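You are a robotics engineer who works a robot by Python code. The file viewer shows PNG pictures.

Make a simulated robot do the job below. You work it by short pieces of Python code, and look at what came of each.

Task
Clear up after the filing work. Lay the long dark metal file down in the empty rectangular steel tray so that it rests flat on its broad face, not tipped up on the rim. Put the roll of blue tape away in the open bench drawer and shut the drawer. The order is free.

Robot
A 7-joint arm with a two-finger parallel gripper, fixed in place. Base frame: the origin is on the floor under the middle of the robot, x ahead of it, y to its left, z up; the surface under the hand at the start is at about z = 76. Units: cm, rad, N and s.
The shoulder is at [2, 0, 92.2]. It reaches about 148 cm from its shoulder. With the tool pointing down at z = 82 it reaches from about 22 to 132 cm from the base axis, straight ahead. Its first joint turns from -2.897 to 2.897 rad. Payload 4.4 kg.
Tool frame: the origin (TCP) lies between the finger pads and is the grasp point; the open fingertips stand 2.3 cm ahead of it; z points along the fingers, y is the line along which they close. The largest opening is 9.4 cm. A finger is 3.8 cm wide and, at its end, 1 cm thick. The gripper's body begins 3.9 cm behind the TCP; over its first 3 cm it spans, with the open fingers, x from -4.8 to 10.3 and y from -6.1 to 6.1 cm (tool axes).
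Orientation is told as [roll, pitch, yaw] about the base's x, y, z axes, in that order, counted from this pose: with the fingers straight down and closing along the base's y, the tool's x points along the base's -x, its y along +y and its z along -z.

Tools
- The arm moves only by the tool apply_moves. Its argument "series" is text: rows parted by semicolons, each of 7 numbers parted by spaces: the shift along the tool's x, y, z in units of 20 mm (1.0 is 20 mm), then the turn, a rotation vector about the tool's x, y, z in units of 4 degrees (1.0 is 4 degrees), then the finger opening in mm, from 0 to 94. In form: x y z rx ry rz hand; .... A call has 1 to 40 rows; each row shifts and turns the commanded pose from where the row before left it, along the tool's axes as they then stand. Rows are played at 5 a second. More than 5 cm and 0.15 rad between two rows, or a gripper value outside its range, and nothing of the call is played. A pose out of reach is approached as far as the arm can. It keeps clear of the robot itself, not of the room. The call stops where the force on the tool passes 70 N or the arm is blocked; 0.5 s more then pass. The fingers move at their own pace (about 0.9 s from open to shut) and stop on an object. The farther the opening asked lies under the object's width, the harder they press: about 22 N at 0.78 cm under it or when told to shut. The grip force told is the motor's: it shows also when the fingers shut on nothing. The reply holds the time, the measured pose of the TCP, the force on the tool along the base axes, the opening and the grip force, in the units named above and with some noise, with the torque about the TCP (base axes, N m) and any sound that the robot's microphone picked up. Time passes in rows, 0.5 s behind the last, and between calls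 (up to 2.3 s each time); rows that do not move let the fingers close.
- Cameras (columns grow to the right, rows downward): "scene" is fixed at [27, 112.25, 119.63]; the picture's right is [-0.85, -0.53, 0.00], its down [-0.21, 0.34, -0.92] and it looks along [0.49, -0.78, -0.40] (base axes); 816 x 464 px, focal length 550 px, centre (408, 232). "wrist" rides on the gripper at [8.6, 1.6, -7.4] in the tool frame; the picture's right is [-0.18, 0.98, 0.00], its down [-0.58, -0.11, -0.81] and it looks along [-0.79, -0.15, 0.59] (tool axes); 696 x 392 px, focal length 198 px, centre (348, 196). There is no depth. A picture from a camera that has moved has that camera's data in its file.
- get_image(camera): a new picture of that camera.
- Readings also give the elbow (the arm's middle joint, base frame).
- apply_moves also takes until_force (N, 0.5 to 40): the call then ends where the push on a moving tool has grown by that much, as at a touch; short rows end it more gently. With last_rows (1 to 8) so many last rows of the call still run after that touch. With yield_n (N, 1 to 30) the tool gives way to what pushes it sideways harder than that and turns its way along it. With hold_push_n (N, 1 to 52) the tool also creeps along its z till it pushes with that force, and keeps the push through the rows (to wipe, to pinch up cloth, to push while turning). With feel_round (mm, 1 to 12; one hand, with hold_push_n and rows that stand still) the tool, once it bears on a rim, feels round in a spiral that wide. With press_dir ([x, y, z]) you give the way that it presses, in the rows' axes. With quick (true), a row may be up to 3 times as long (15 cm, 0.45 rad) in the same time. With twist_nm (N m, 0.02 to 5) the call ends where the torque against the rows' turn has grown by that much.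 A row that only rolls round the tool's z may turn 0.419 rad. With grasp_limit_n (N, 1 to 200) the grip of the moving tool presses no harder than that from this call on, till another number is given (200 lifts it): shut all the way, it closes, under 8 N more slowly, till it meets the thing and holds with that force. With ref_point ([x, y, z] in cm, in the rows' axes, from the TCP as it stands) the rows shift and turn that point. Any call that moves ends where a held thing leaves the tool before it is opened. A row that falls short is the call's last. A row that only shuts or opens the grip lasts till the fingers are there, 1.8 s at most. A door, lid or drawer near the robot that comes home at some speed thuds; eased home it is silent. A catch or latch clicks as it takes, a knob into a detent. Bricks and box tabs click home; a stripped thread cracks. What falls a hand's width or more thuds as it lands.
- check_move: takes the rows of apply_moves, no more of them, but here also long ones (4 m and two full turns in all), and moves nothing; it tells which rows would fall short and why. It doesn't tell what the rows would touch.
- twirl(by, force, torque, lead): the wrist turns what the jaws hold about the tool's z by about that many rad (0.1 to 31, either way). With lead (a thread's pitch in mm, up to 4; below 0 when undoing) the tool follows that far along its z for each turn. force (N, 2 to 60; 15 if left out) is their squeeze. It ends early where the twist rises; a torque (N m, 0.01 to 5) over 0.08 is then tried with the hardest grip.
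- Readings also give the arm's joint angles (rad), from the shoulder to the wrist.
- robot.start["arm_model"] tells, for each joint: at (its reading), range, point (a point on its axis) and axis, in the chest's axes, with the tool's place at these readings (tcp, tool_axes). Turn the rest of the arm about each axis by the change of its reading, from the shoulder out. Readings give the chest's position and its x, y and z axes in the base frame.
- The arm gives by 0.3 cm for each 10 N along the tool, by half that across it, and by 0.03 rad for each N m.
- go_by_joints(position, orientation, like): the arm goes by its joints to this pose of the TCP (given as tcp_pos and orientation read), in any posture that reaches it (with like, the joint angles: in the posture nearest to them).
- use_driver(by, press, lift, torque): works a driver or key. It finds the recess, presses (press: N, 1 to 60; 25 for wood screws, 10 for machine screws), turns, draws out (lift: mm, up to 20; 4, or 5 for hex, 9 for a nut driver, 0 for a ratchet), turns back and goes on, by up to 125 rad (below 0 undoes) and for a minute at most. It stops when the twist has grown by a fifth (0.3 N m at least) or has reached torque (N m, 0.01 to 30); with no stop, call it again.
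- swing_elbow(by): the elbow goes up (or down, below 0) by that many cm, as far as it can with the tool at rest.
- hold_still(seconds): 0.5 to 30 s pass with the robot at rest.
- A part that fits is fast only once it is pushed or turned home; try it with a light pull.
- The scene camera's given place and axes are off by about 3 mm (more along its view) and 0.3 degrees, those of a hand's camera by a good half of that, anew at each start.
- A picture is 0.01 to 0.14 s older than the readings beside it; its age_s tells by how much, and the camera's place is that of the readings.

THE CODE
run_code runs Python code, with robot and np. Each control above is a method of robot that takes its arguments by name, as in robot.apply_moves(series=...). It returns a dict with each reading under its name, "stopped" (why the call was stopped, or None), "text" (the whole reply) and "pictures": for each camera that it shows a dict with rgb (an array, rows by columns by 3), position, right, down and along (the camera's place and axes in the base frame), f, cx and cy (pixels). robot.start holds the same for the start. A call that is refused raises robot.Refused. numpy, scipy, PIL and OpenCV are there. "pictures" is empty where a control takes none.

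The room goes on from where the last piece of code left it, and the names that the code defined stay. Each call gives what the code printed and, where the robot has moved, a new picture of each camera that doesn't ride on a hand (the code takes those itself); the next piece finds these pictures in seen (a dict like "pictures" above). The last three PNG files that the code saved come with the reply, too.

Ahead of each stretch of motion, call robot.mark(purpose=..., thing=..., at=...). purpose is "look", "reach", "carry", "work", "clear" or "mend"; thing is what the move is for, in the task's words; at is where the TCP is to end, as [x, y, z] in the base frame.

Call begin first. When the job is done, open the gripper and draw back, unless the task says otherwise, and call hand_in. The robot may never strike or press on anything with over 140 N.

Request:
begin()

```text
The code runs in /workdir/runs/start0.
time: 0.0
tcp_pos: [81.56, 16.6, 101.67]
orientation: [0.0, -0.001, 0.001]
wrist_force: [0.3, -0.2, -0.5]
moment: [0.0, -0.01, 0.0]
grip_width: 9.38
finger_force: 0.0
joint angles: [-0.206, 0.209, 0.311, 1.681, 0.0, 0.941, 0.206]
elbow: [29.51, 5.74, 151.89]
chest position: [-0.04, -0.06, 92.23]
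chest axes: [[1.0, 0.0, 0.0], [0.0, 1.0, 0.0], [0.0, 0.0, 1.0]]
at 0 s; pictures: scene
```

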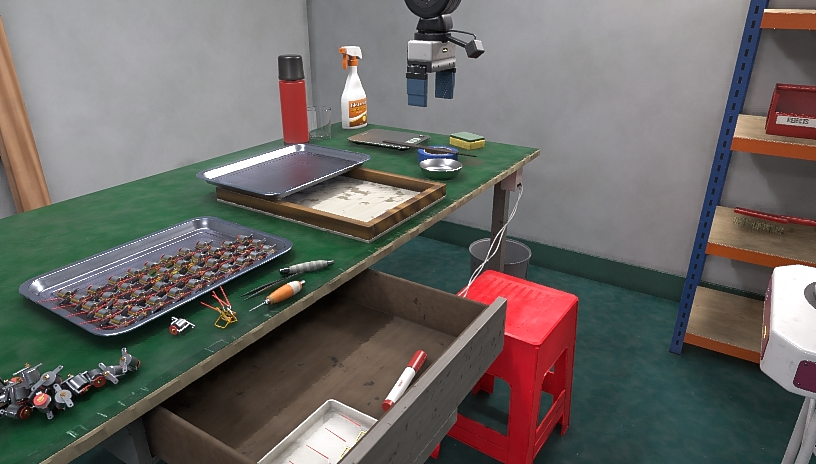

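```python
from PIL import Image
print(robot.start.keys())
print(robot.start['arm_model'])
def save(p,name,crop=None,s=1):
    im=Image.fromarray(np.asarray(p['rgb']).astype(np.uint8))
    if crop: im=im.crop(crop)
    if s!=1: im=im.resize((int(im.width*s),int(im.height*s)),Image.LANCZOS)
    im.save(name)
r=robot.get_image(camera='scene'); S0=r['pictures']['scene']
r=robot.get_image(camera='wrist'); W0=r['pictures']['wrist']
print(r['text'])
for p in (S0,W0): print({k:v for k,v in p.items() if k!='rgb'})
save(S0,'s0.png',s=2); save(S0,'s0c.png',crop=(330,110,530,210),s=7); save(W0,'w0.png',s=2)
```

```text
dict_keys(['stopped', 'text', 'time', 'tcp_pos', 'orientation', 'wrist_force', 'moment', 'grip_width', 'finger_force', 'joint angles', 'elbow', 'chest position', 'chest axes', 'pictures', 'arm_model'])
{'at': [-0.20577, 0.20979, 0.31049, 1.6811, 0.0, 0.94003, 0.20543], 'range': [[-2.86234, 2.86234], [-1.46608, 2.05949], [-0.45379, 1.65806], [0.03491, 2.56563], [-2.86234, 2.86234], [-2.00713, 2.00713], [-3.00197, 3.00197]], 'point': [[2.0, 0.0, -22.19], [2.0, 0.0, 0.0], [8.89, 1.44, 33.06], [29.49, 5.74, 59.96], [48.11, 9.62, 52.14], [81.66, 16.62, 27.12], [81.66, 16.62, 20.12]], 'axis': [[0.0, 0.0, -1.0], [-0.2043, 0.9789, 0.0], [-0.2043, 0.9789, 0.0], [-0.2043, 0.9789, 0.0], [0.7907, 0.165, -0.5895], [-0.2042, 0.9789, 0.0], [0.0003, 0.0001, -1.0]], 'slides': [False, False, False, False, False, False, False], 'tcp': [81.66, 16.62, 9.42], 'tool_axes': [[-1.0, -0.0002, -0.0003], [-0.0002, 1.0, 0.0001], [0.0003, 0.0001, -1.0]]}
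taken
{'position': array([ 27.  , 112.25, 119.63]), 'right': array([-0.8454, -0.5341,  0.    ]), 'down': array([-0.2128,  0.3368, -0.9172]), 'along': array([ 0.4899, -0.7754, -0.3984]), 'f': 550.0, 'cx': 408.0, 'cy': 232.0, 'age_s': 0.092}
{'position': array([ 72.9 ,  18.19, 109.03]), 'right': array([ 1.846e-01,  9.828e-01, -1.000e-04]), 'down': array([ 0.582 , -0.1092,  0.8059]), 'along': array([ 0.792 , -0.1488, -0.5921]), 'f': 198.0, 'cx': 348.0, 'cy': 196.0, 'age_s': 0.082}
at 0 s; pictures: s0.png, s0c.png, w0.png
```

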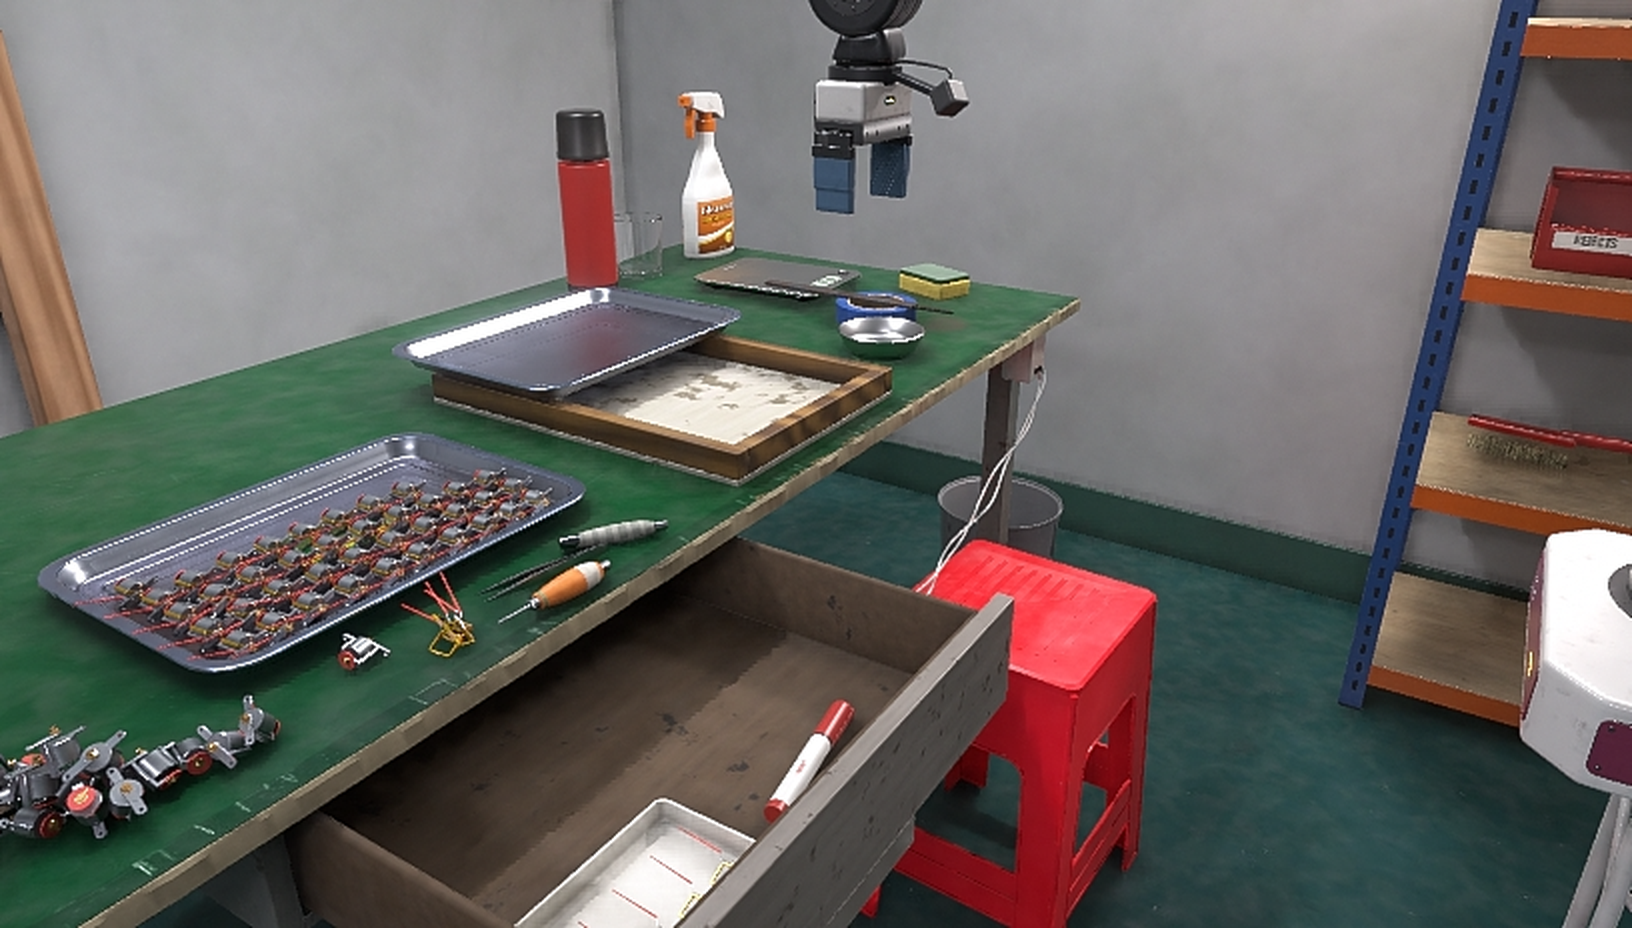

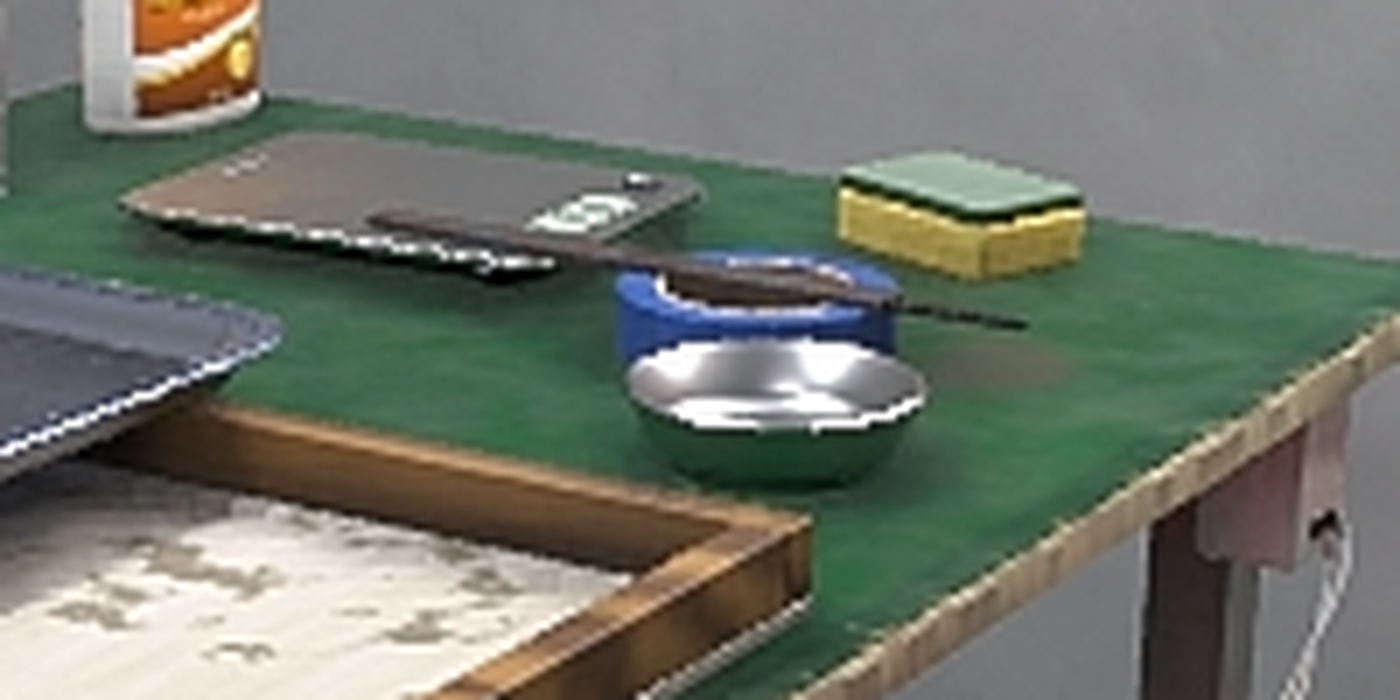

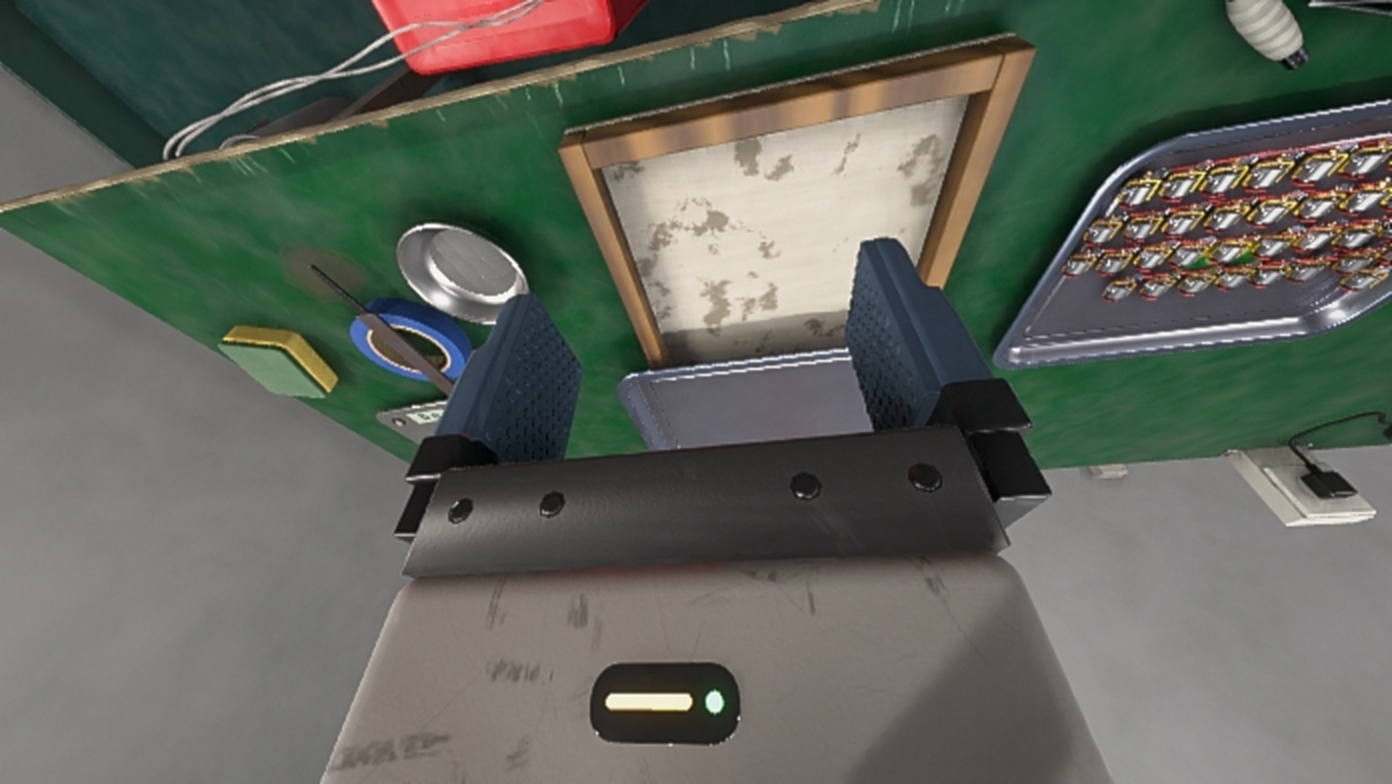

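```python
from scipy.spatial.transform import Rotation as Rot
import cv2
np.set_printoptions(precision=2,suppress=True)
def ray(p,u,v):
    d=np.array(p['along'])+np.array(p['right'])*(u-p['cx'])/p['f']+np.array(p['down'])*(v-p['cy'])/p['f']
    return np.array(p['position'],float),d/np.linalg.norm(d)
def onz(p,u,v,z):
    o,d=ray(p,u,v); return o+d*(z-o[2])/d[2]
def proj(p,X):
    X=np.array(X,float)-p['position']
    a=X@p['along']
    return np.stack([p['cx']+p['f']*(X@p['right'])/a,p['cy']+p['f']*(X@p['down'])/a],-1)
def tri(*obs):
    A=np.zeros((3,3));b=np.zeros(3);R=[]
    for p,u,v in obs:
        o,d=ray(p,u,v);M=np.eye(3)-np.outer(d,d);A+=M;b+=M@o;R.append((M,o))
    X=np.linalg.solve(A,b)
    return X,np.array([np.linalg.norm(M@(X-o)) for M,o in R])
def shot(cam,n=4):
    ps=[robot.get_image(camera=cam)['pictures'][cam] for i in range(n)]
    p=dict(ps[-1]); p['rgb']=np.mean([q['rgb'].astype(float) for q in ps],0).astype(np.uint8)
    for k in ('position','right','down','along'): p[k]=np.mean([q[k] for q in ps],0)
    return p
from PIL import ImageDraw
def zoom(p,name,box,s,pts=None,step=10,gamma=1.0):
    a=(255*(np.asarray(p['rgb'])/255.)**gamma).astype(np.uint8)
    im=Image.fromarray(a).crop(box); im=im.resize((im.width*s,im.height*s),Image.BICUBIC)
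    d=ImageDraw.Draw(im)
    for u in range((box[0]//step+1)*step,box[2],step):
        x=(u-box[0])*s; d.line([(x,0),(x,8)],fill='yellow'); d.text((x+2,8),str(u),fill='yellow')
    for v in range((box[1]//step+1)*step,box[3],step):
        y=(v-box[1])*s; d.line([(0,y),(8,y)],fill='yellow'); d.text((10,y-4),str(v),fill='yellow')
    if pts is not None:
        for q in proj(p,np.array(pts).reshape(-1,3)):
            x=(q[0]-box[0])*s;y=(q[1]-box[1])*s; d.ellipse([x-2,y-2,x+2,y+2],fill='red')
    im.save(name)
S0=shot('scene');W0=shot('wrist')
print(W0['position'],W0['along'])
zoom(S0,'a.png',(370,125,490,190),12)
zoom(W0,'b.png',(130,100,290,220),8)
zoom(S0,'c.png',(180,130,460,250),5)
```

```text
[ 72.9   18.19 109.03] [ 0.79 -0.15 -0.59]
at 0 s; pictures: a.png, b.png, c.png
```

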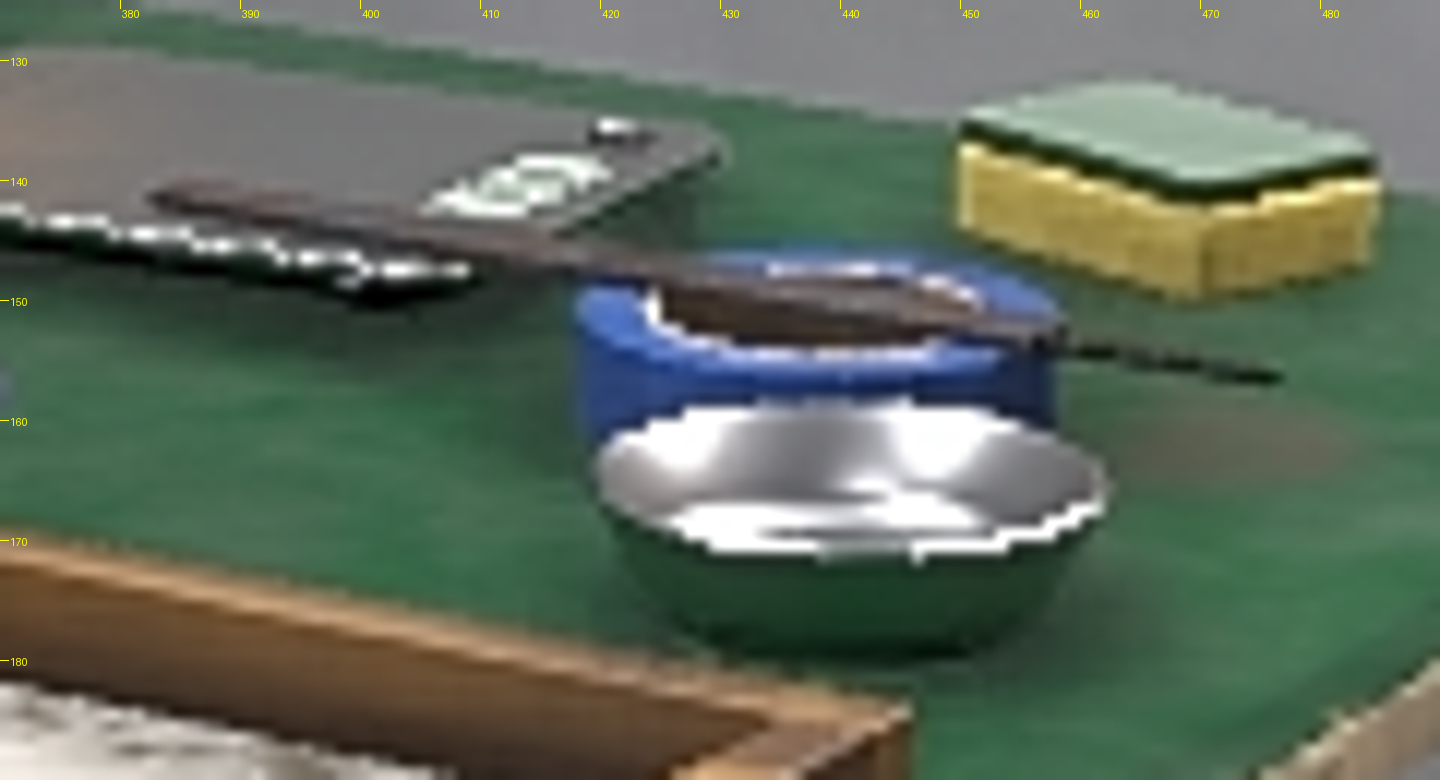

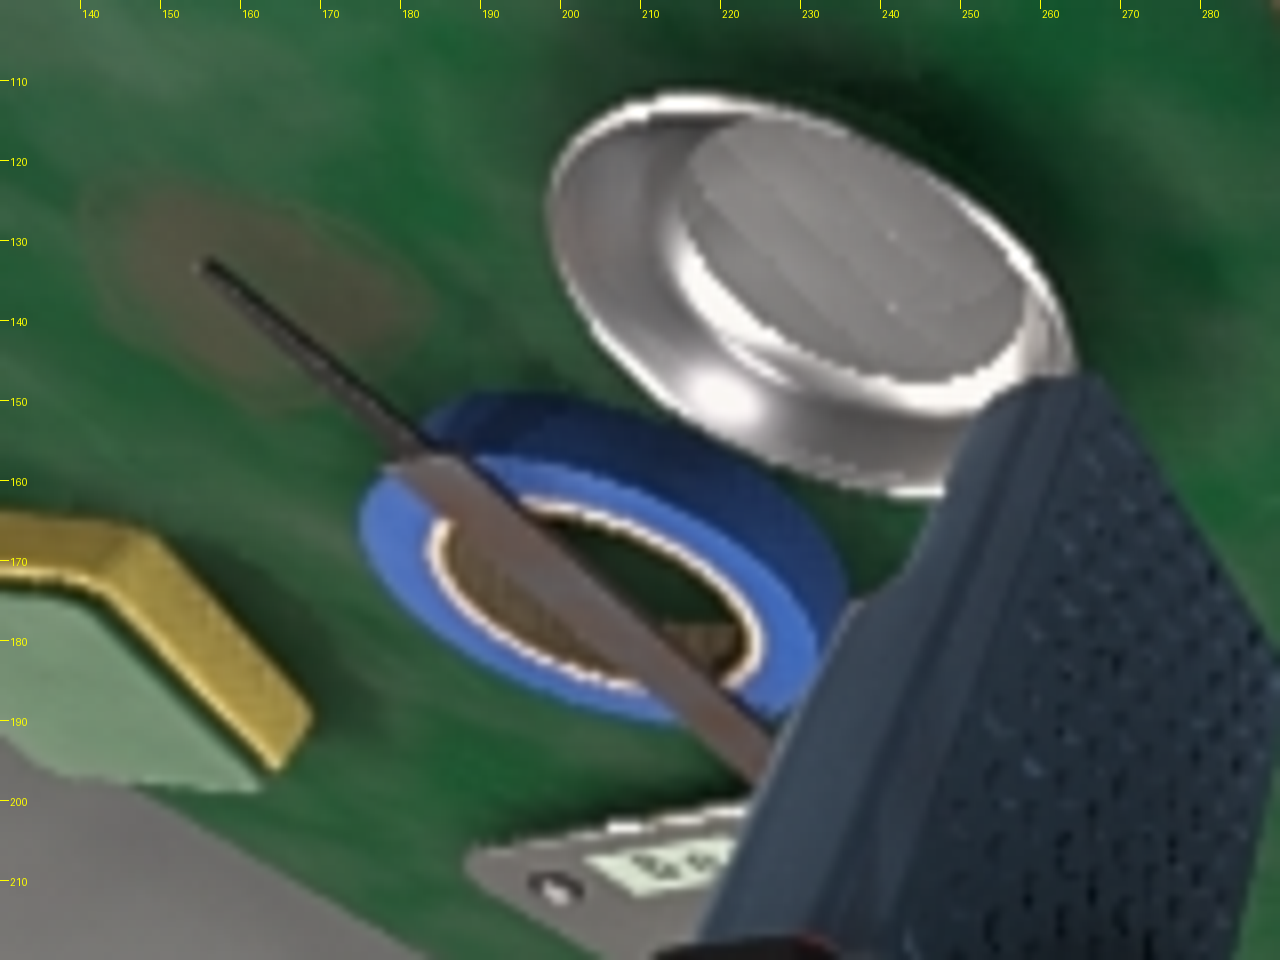

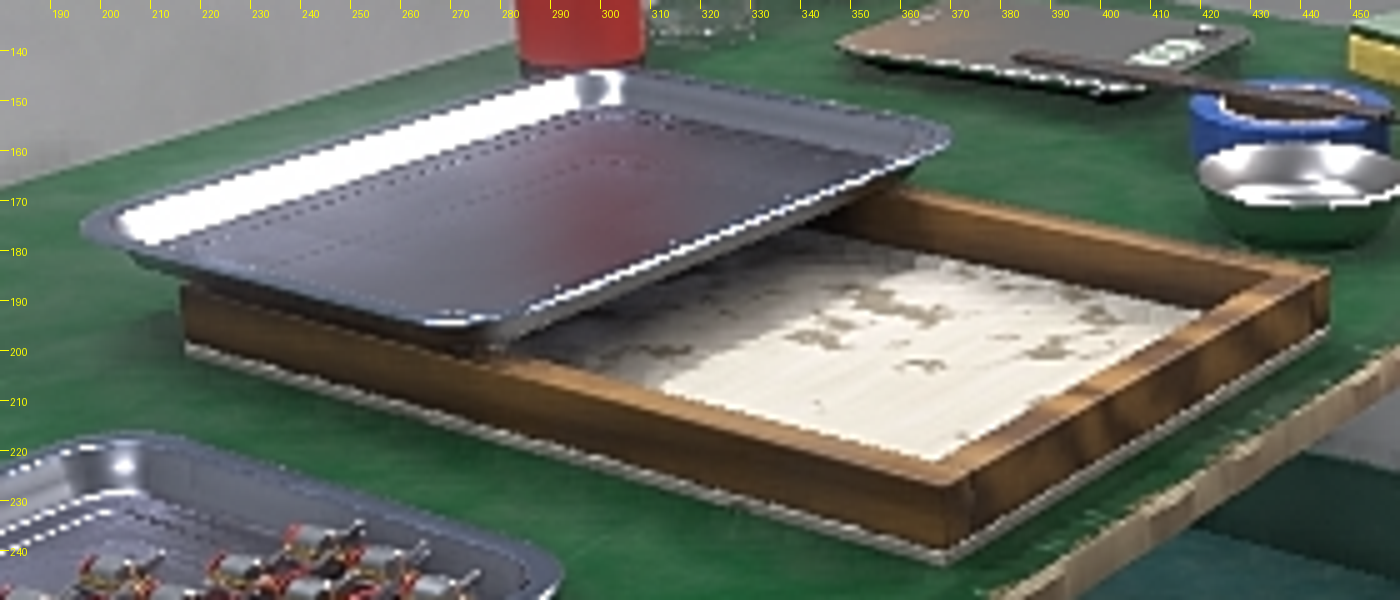

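```python
print('tang tip',tri((S0,476.8,156.4),(W0,155.5,132.5)))
print('shoulder',tri((S0,457.5,152.5),(W0,183.3,157.2)))
print('tape top ctr',tri((S0,438,151),(W0,204.3,174)))
print('frame corner right',tri((S0,445.8,183.8),(W0,279.5,74)))
print('frame corner left',tri((S0,369.5,227.2),(W0,517.5,24)))
print('bowl',tri((S0,441,164.6),(W0,231,137)))
for z in (79,79.5,80,80.5): print(z,onz(S0,382.8,141.0,z),onz(S0,476.8,156.4,z),onz(S0,457.5,152.5,z))
print('frame bottom',onz(S0,369.5,242.5,76),onz(S0,445.8,196.5,76),onz(S0,217,200.5,76))
print('table edge',onz(S0,540,149.5,76),onz(S0,40,463,76),onz(W0,0,104,76),onz(W0,437,0,76))
for z in (81,82,83):
  print(z,[onz(S0,u,v,z) for u,v in [(196,176),(270,195),(370.5,157),(303,143.5)]], onz(W0,312,189,z),onz(W0,420,176,z))
zoom(S0,'a.png',(130,250,530,464),4,step=20,gamma=0.7)
zoom(W0,'b.png',(270,130,450,250),8)
```

```text
tang tip (array([ 87.83, -18.86,  79.49]), array([0.16, 0.16]))
shoulder (array([ 93.54, -18.66,  79.74]), array([0.17, 0.17]))
tape top ctr (array([ 99.53, -19.13,  79.06]), array([0.5, 0.5]))
frame corner right (array([83.04,  6.99, 79.86]), array([0.26, 0.26]))
frame corner left (array([83.25, 36.29, 79.54]), array([0.21, 0.21]))
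bowl (array([91.39, -6.27, 79.67]), array([0.52, 0.52]))
79 [119.88 -20.63  79.  ] [ 88.68 -20.31  79.  ] [ 94.95 -21.06  79.  ]
79.5 [118.74 -19.    79.5 ] [ 87.92 -18.68  79.5 ] [ 94.12 -19.41  79.5 ]
80 [117.6  -17.36  80.  ] [ 87.16 -17.05  80.  ] [ 93.28 -17.77  80.  ]
80.5 [116.45 -15.72  80.5 ] [ 86.4  -15.42  80.5 ] [ 92.44 -16.13  80.5 ]
frame bottom [84.17 35.51 76.  ] [84.31  5.   76.  ] [127.37  35.4   76.  ]
table edge [ 80.35 -47.35  76.  ] [80.79 96.85 76.  ] [ 79.64 -44.2   76.  ] [80.   27.72 76.  ]
81 [array([133.06,  35.78,  81.  ]), array([109.19,  36.06,  81.  ]), array([108.49,   1.32,  81.  ]), array([132.59,   0.18,  81.  ])] [106.23   3.57  81.  ] [106.21  27.33  81.  ]
82 [array([130.32,  37.76,  82.  ]), array([107.06,  38.03,  82.  ]), array([106.38,   4.19,  82.  ]), array([129.85,   3.08,  82.  ])] [105.04   4.09  82.  ] [105.02  27.    82.  ]
83 [array([127.57,  39.74,  83.  ]), array([104.93,  40.01,  83.  ]), array([104.27,   7.06,  83.  ]), array([127.12,   5.98,  83.  ])] [103.85   4.62  83.  ] [103.83  26.68  83.  ]
at 0 s; pictures: a.png, b.png
```

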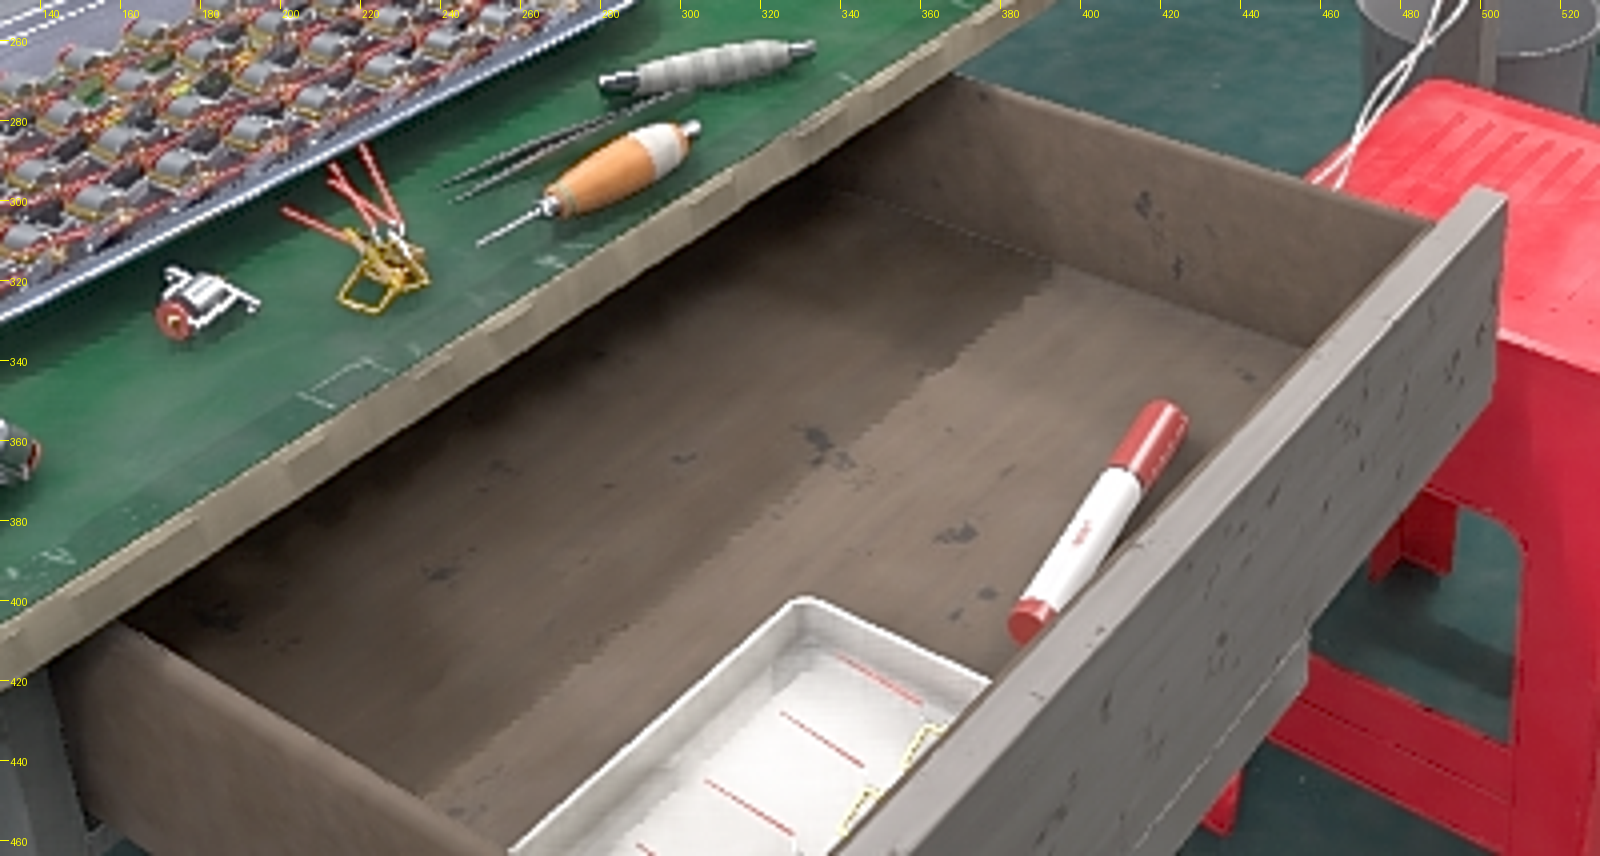

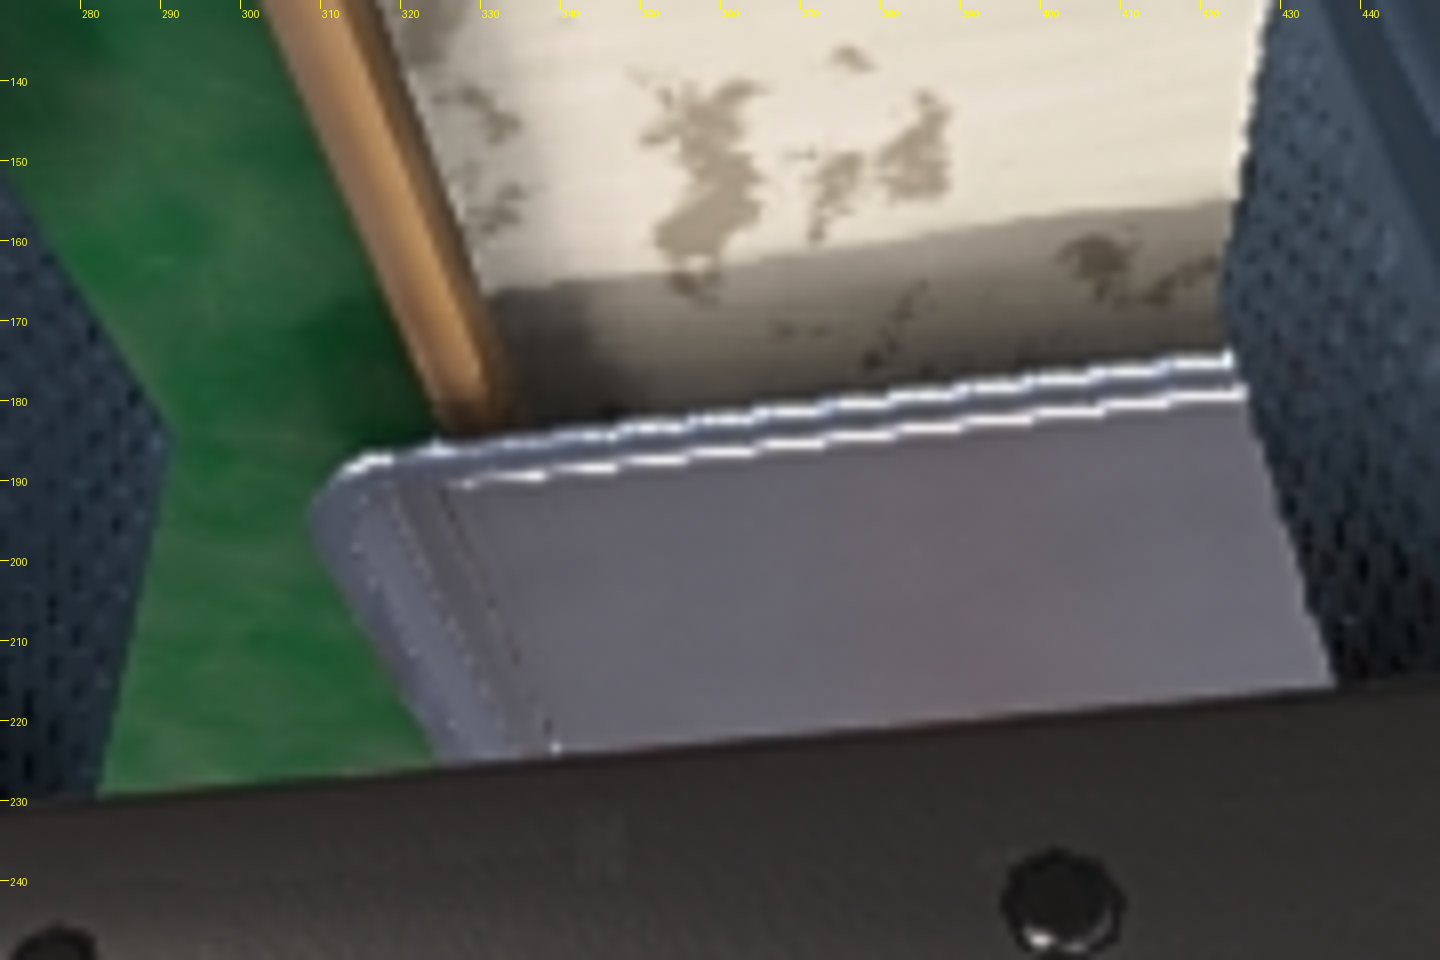

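```python
from scipy.interpolate import PchipInterpolator, CubicSpline
from scipy.spatial.transform import Slerp
R0=Rot.from_matrix(np.diag([-1.,1,-1]))
def RR(rpy): return Rot.from_euler('xyz',rpy)*R0
def rpy(R): return (R*R0.inv()).as_euler('xyz')
cmd={'p':np.array([81.55,16.6,101.65]),'R':RR([0,0,0]),'g':94.}
def rows_from(P,Rs,G):
    p,R=cmd['p'],cmd['R'];out=[]
    for q,Q,g in zip(P,Rs,G):
        d=R.inv().apply(q-p)/2; w=np.degrees((R.inv()*Q).as_rotvec())/4
        out.append(' '.join('%.4f'%x for x in (*d,*w))+' %.1f'%g); p,R=q,Q
    return out
def plan(wps,v=3.5,w=0.11,hold=0,nmin=3,ramp=3):
    # wps: list of (pos, rpy, grip mm); smooth path, eased at both ends
    P=np.array([cmd['p']]+[x[0] for x in wps],float)
    Rs=Rot.concatenate([cmd['R']]+[x[1] if isinstance(x[1],Rot) else RR(x[1]) for x in wps])
    G=np.array([cmd['g']]+[x[2] for x in wps],float)
    seg=[max(np.linalg.norm(P[i+1]-P[i])/v,(Rs[i].inv()*Rs[i+1]).magnitude()/w,1e-3) for i in range(len(wps))]
    s=np.r_[0,np.cumsum(seg)]
    n=max(nmin,int(np.ceil(s[-1]+ramp)))
    k=np.arange(n)+0.5; e=np.minimum(1,np.minimum(k,n-k)/ramp); vel=e*e*(3-2*e)
    t=np.minimum(np.cumsum(vel)/vel.sum()*s[-1],s[-1])
    Pp=PchipInterpolator(s,P)(t); Rp=Slerp(s,Rs)(t); Gp=np.interp(t,s,G)
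    Pp=list(Pp)+[Pp[-1]]*hold; Rp=[Rp[i] for i in range(n)]+[Rp[n-1]]*hold; Gp=list(Gp)+[Gp[-1]]*hold
    return Pp,Rp,Gp
def check(wps,**kw):
    P,Rs,G=plan(wps,**kw); r=robot.check_move(series='; '.join(rows_from(P,Rs,G))); print(len(P),r['text'])
last=None
def go(wps,v=3.5,w=0.11,hold=0,nmin=3,ramp=3,**kw):
    global last
    P,Rs,G=plan(wps,v,w,hold,nmin,ramp)
    r=robot.apply_moves(series='; '.join(rows_from(P,Rs,G)),**kw); last=r
    if r['stopped']:
        cmd.update(p=np.array(r['tcp_pos'],float),R=RR(r['orientation']),g=G[-1])
    else: cmd.update(p=P[-1],R=Rs[-1],g=G[-1])
    print(len(P),'rows; cmd',cmd['p'],np.round(rpy(cmd['R']),3),'stopped:',r['stopped']); print(r['text'])
    return r
def grip(g,n=1,**kw):
    global last
    r=robot.apply_moves(series='; '.join(['0 0 0 0 0 0 %.1f'%g]*n),**kw); cmd['g']=g; last=r; print(r['text']); return r
print('thermos',onz(S0,296,146,76),'scale',onz(S0,400,150,76),onz(S0,348,140,77.5),onz(S0,430,137,77.5))
check([([104,-18.7,90],[0,0,0],60),([118,21,92],[0,0,1.0],60),([118,21,82],[0,0,1.0],60)],v=4.5)
robot.mark(purpose='reach',thing='long dark metal file',at=[106,-18.7,81.7])
go([([104,-18.7,90],[0,0,0],60)])
W1=shot('wrist');S1=shot('scene')
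zoom(W1,'a.png',(0,0,696,392),2,step=50)
zoom(W1,'b.png',(230,0,480,240),5,step=10)
```

```text
thermos [145.98 -10.83  76.  ] scale [116.03 -24.12  76.  ] [133.23 -20.77  77.5 ] [113.52 -37.84  77.5 ]
25 every row is in reach
16 rows; cmd [104.  -18.7  90. ] [0. 0. 0.] stopped: None
time: 3.5
tcp_pos: [104.25, -18.8, 90.06]
orientation: [0.004, 0.001, 0.001]
wrist_force: [0.6, 0.2, -0.9]
moment: [-0.03, -0.01, -0.01]
grip_width: 6.0
finger_force: 0.0
joint angles: [0.183, 0.618, 0.267, 1.258, 0.005, 0.998, -0.188]
elbow: [50.05, -9.05, 137.3]
joints allow a turn about the tool's z of: [3.142, -2.793]
chest position: [-0.04, -0.06, 92.23]
chest axes: [[1.0, -0.0001, 0.0], [0.0001, 1.0, 0.0], [0.0, 0.0, 1.0]]
at 4 s; pictures: scene, a.png, b.png
```

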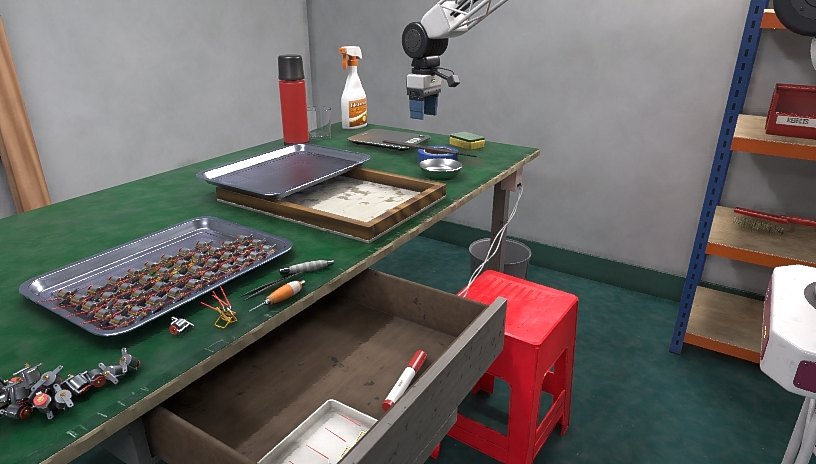

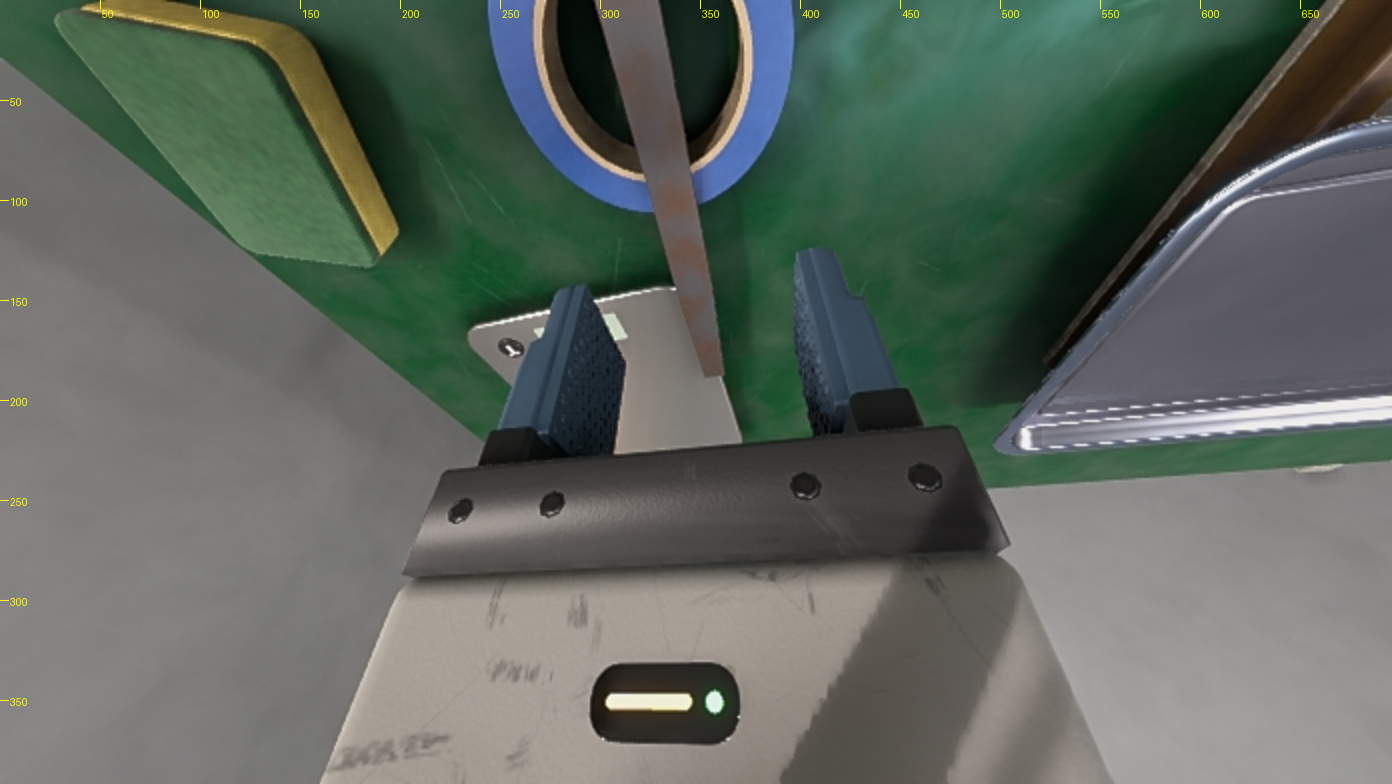

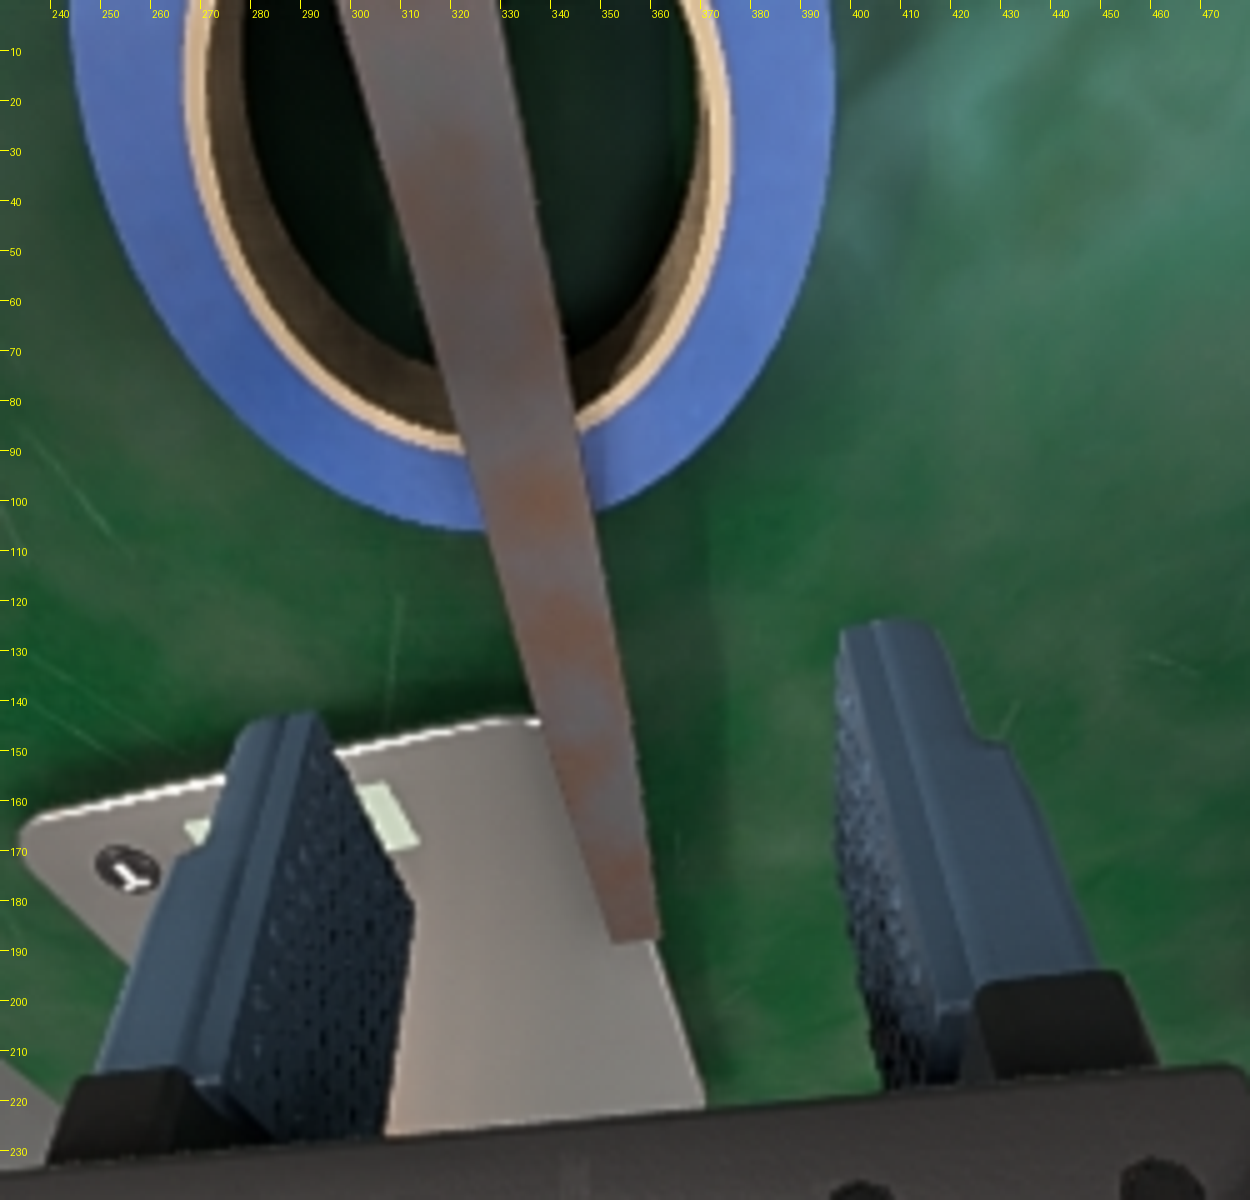

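```python
from scipy.optimize import least_squares
print(W1['position'],W1['along'])
r=robot.get_image(camera='wrist'); print(r.keys(), r['pictures']['wrist']['position'])
def Z(box,s,pts): return [(box[0]+x/s,box[1]+y/s) for x,y in pts]
o1=Z((230,0),5,[(70,20),(85,150),(130,275),(200,385),(300,475),(400,520),(470,530),(620,503),(700,447),(770,345),(815,230),(835,100),(832,20)])
c1=Z((230,0),5,[(186,20),(184,130),(215,260),(290,380),(400,445),(600,425),(680,330),(725,220),(732,120),(710,15)])
o0=Z((130,100),8,[(360,520),(380,580),(450,645),(550,698),(650,722),(800,700),(817,650),(790,590),(700,515),(600,472),(510,456),(375,480)])
def res(x):
    out=[]
    for p,pts,rad in ((W1,o1,x[3]),(W1,c1,x[4]),(W0,o0,x[3])):
        for u,v in pts: out.append(np.linalg.norm(onz(p,u,v,x[2])[:2]-x[:2])-rad)
    return out
f=least_squares(res,[99.5,-19,79.3,5.5,4]);print(f.x,np.round(f.fun,2))
print('tip',tri((S0,382.8,141.0),(W1,357.2,188)))
for z in (79.4,79.8):
  print(z)
  for a,b in [((338,2),(492,2)),((410,270),(548,250)),((487,530),(594,510)),((541,720),(630,710)),((612,943),(660,938))]:
    A,B=[onz(W1,*q,z) for q in Z((230,0),5,[a,b])]; print(A,B,(A+B)/2,B[1]-A[1])
# fingertip check
p=np.array(last['tcp_pos']);R=RR(last['orientation'])
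tips=[p+R.apply([x,y,2.3]) for x in (1.9,-1.9) for y in (3,-3,4,-4)]
zoom(W1,'a.png',(230,100,480,240),6,pts=tips)
zoom(S1,'b.png',(380,80,480,170),12,pts=tips)
zoom(W1,'c.png',(480,30,696,250),6)
```

```text
[ 95.34 -17.24  97.36] [ 0.79 -0.14 -0.59]
dict_keys(['stopped', 'text', 'taken', 'pictures']) [ 95.34 -17.24  97.36]
[ 99.94 -20.02  78.53   5.67   4.15] [-0.19 -0.1  -0.06 -0.01  0.   -0.04 -0.08 -0.01  0.01 -0.09 -0.06 -0.02
 -0.01 -0.14 -0.1   0.02  0.16  0.06  0.05 -0.06  0.02  0.02 -0.04 -0.03
  0.05  0.11  0.22  0.03 -0.05 -0.11  0.01  0.18  0.17  0.03  0.05]
tip (array([119.1 , -19.97,  78.92]), array([0.41, 0.41]))
79.4
[ 97.62 -20.9   79.4 ] [ 97.99 -18.92  79.4 ] [ 97.8  -19.91  79.4 ] 1.9764354390520538
[100.65 -20.95  79.4 ] [100.79 -18.8   79.4 ] [100.72 -19.88  79.4 ] 2.1592191013024404
[104.95 -20.9   79.4 ] [104.94 -18.84  79.4 ] [104.95 -19.87  79.4 ] 2.061960292503059
[109.52 -20.89  79.4 ] [109.62 -18.87  79.4 ] [109.57 -19.88  79.4 ] 2.0198219970969156
[117.85 -20.65  79.4 ] [117.89 -19.24  79.4 ] [117.87 -19.94  79.4 ] 1.4098895636715945
79.8
[ 97.57 -20.82  79.8 ] [ 97.93 -18.89  79.8 ] [ 97.75 -19.85  79.8 ] 1.9324168323916489
[100.54 -20.87  79.8 ] [100.67 -18.76  79.8 ] [100.6  -19.82  79.8 ] 2.1111295890239887
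[104.74 -20.82  79.8 ] [104.73 -18.8   79.8 ] [104.73 -19.81  79.8 ] 2.016036900687844
[109.21 -20.81  79.8 ] [109.31 -18.83  79.8 ] [109.26 -19.82  79.8 ] 1.9748370973842881
[117.35 -20.57  79.8 ] [117.38 -19.19  79.8 ] [117.37 -19.88  79.8 ] 1.3784889052379263
at 4 s; pictures: a.png, b.png, c.png
```

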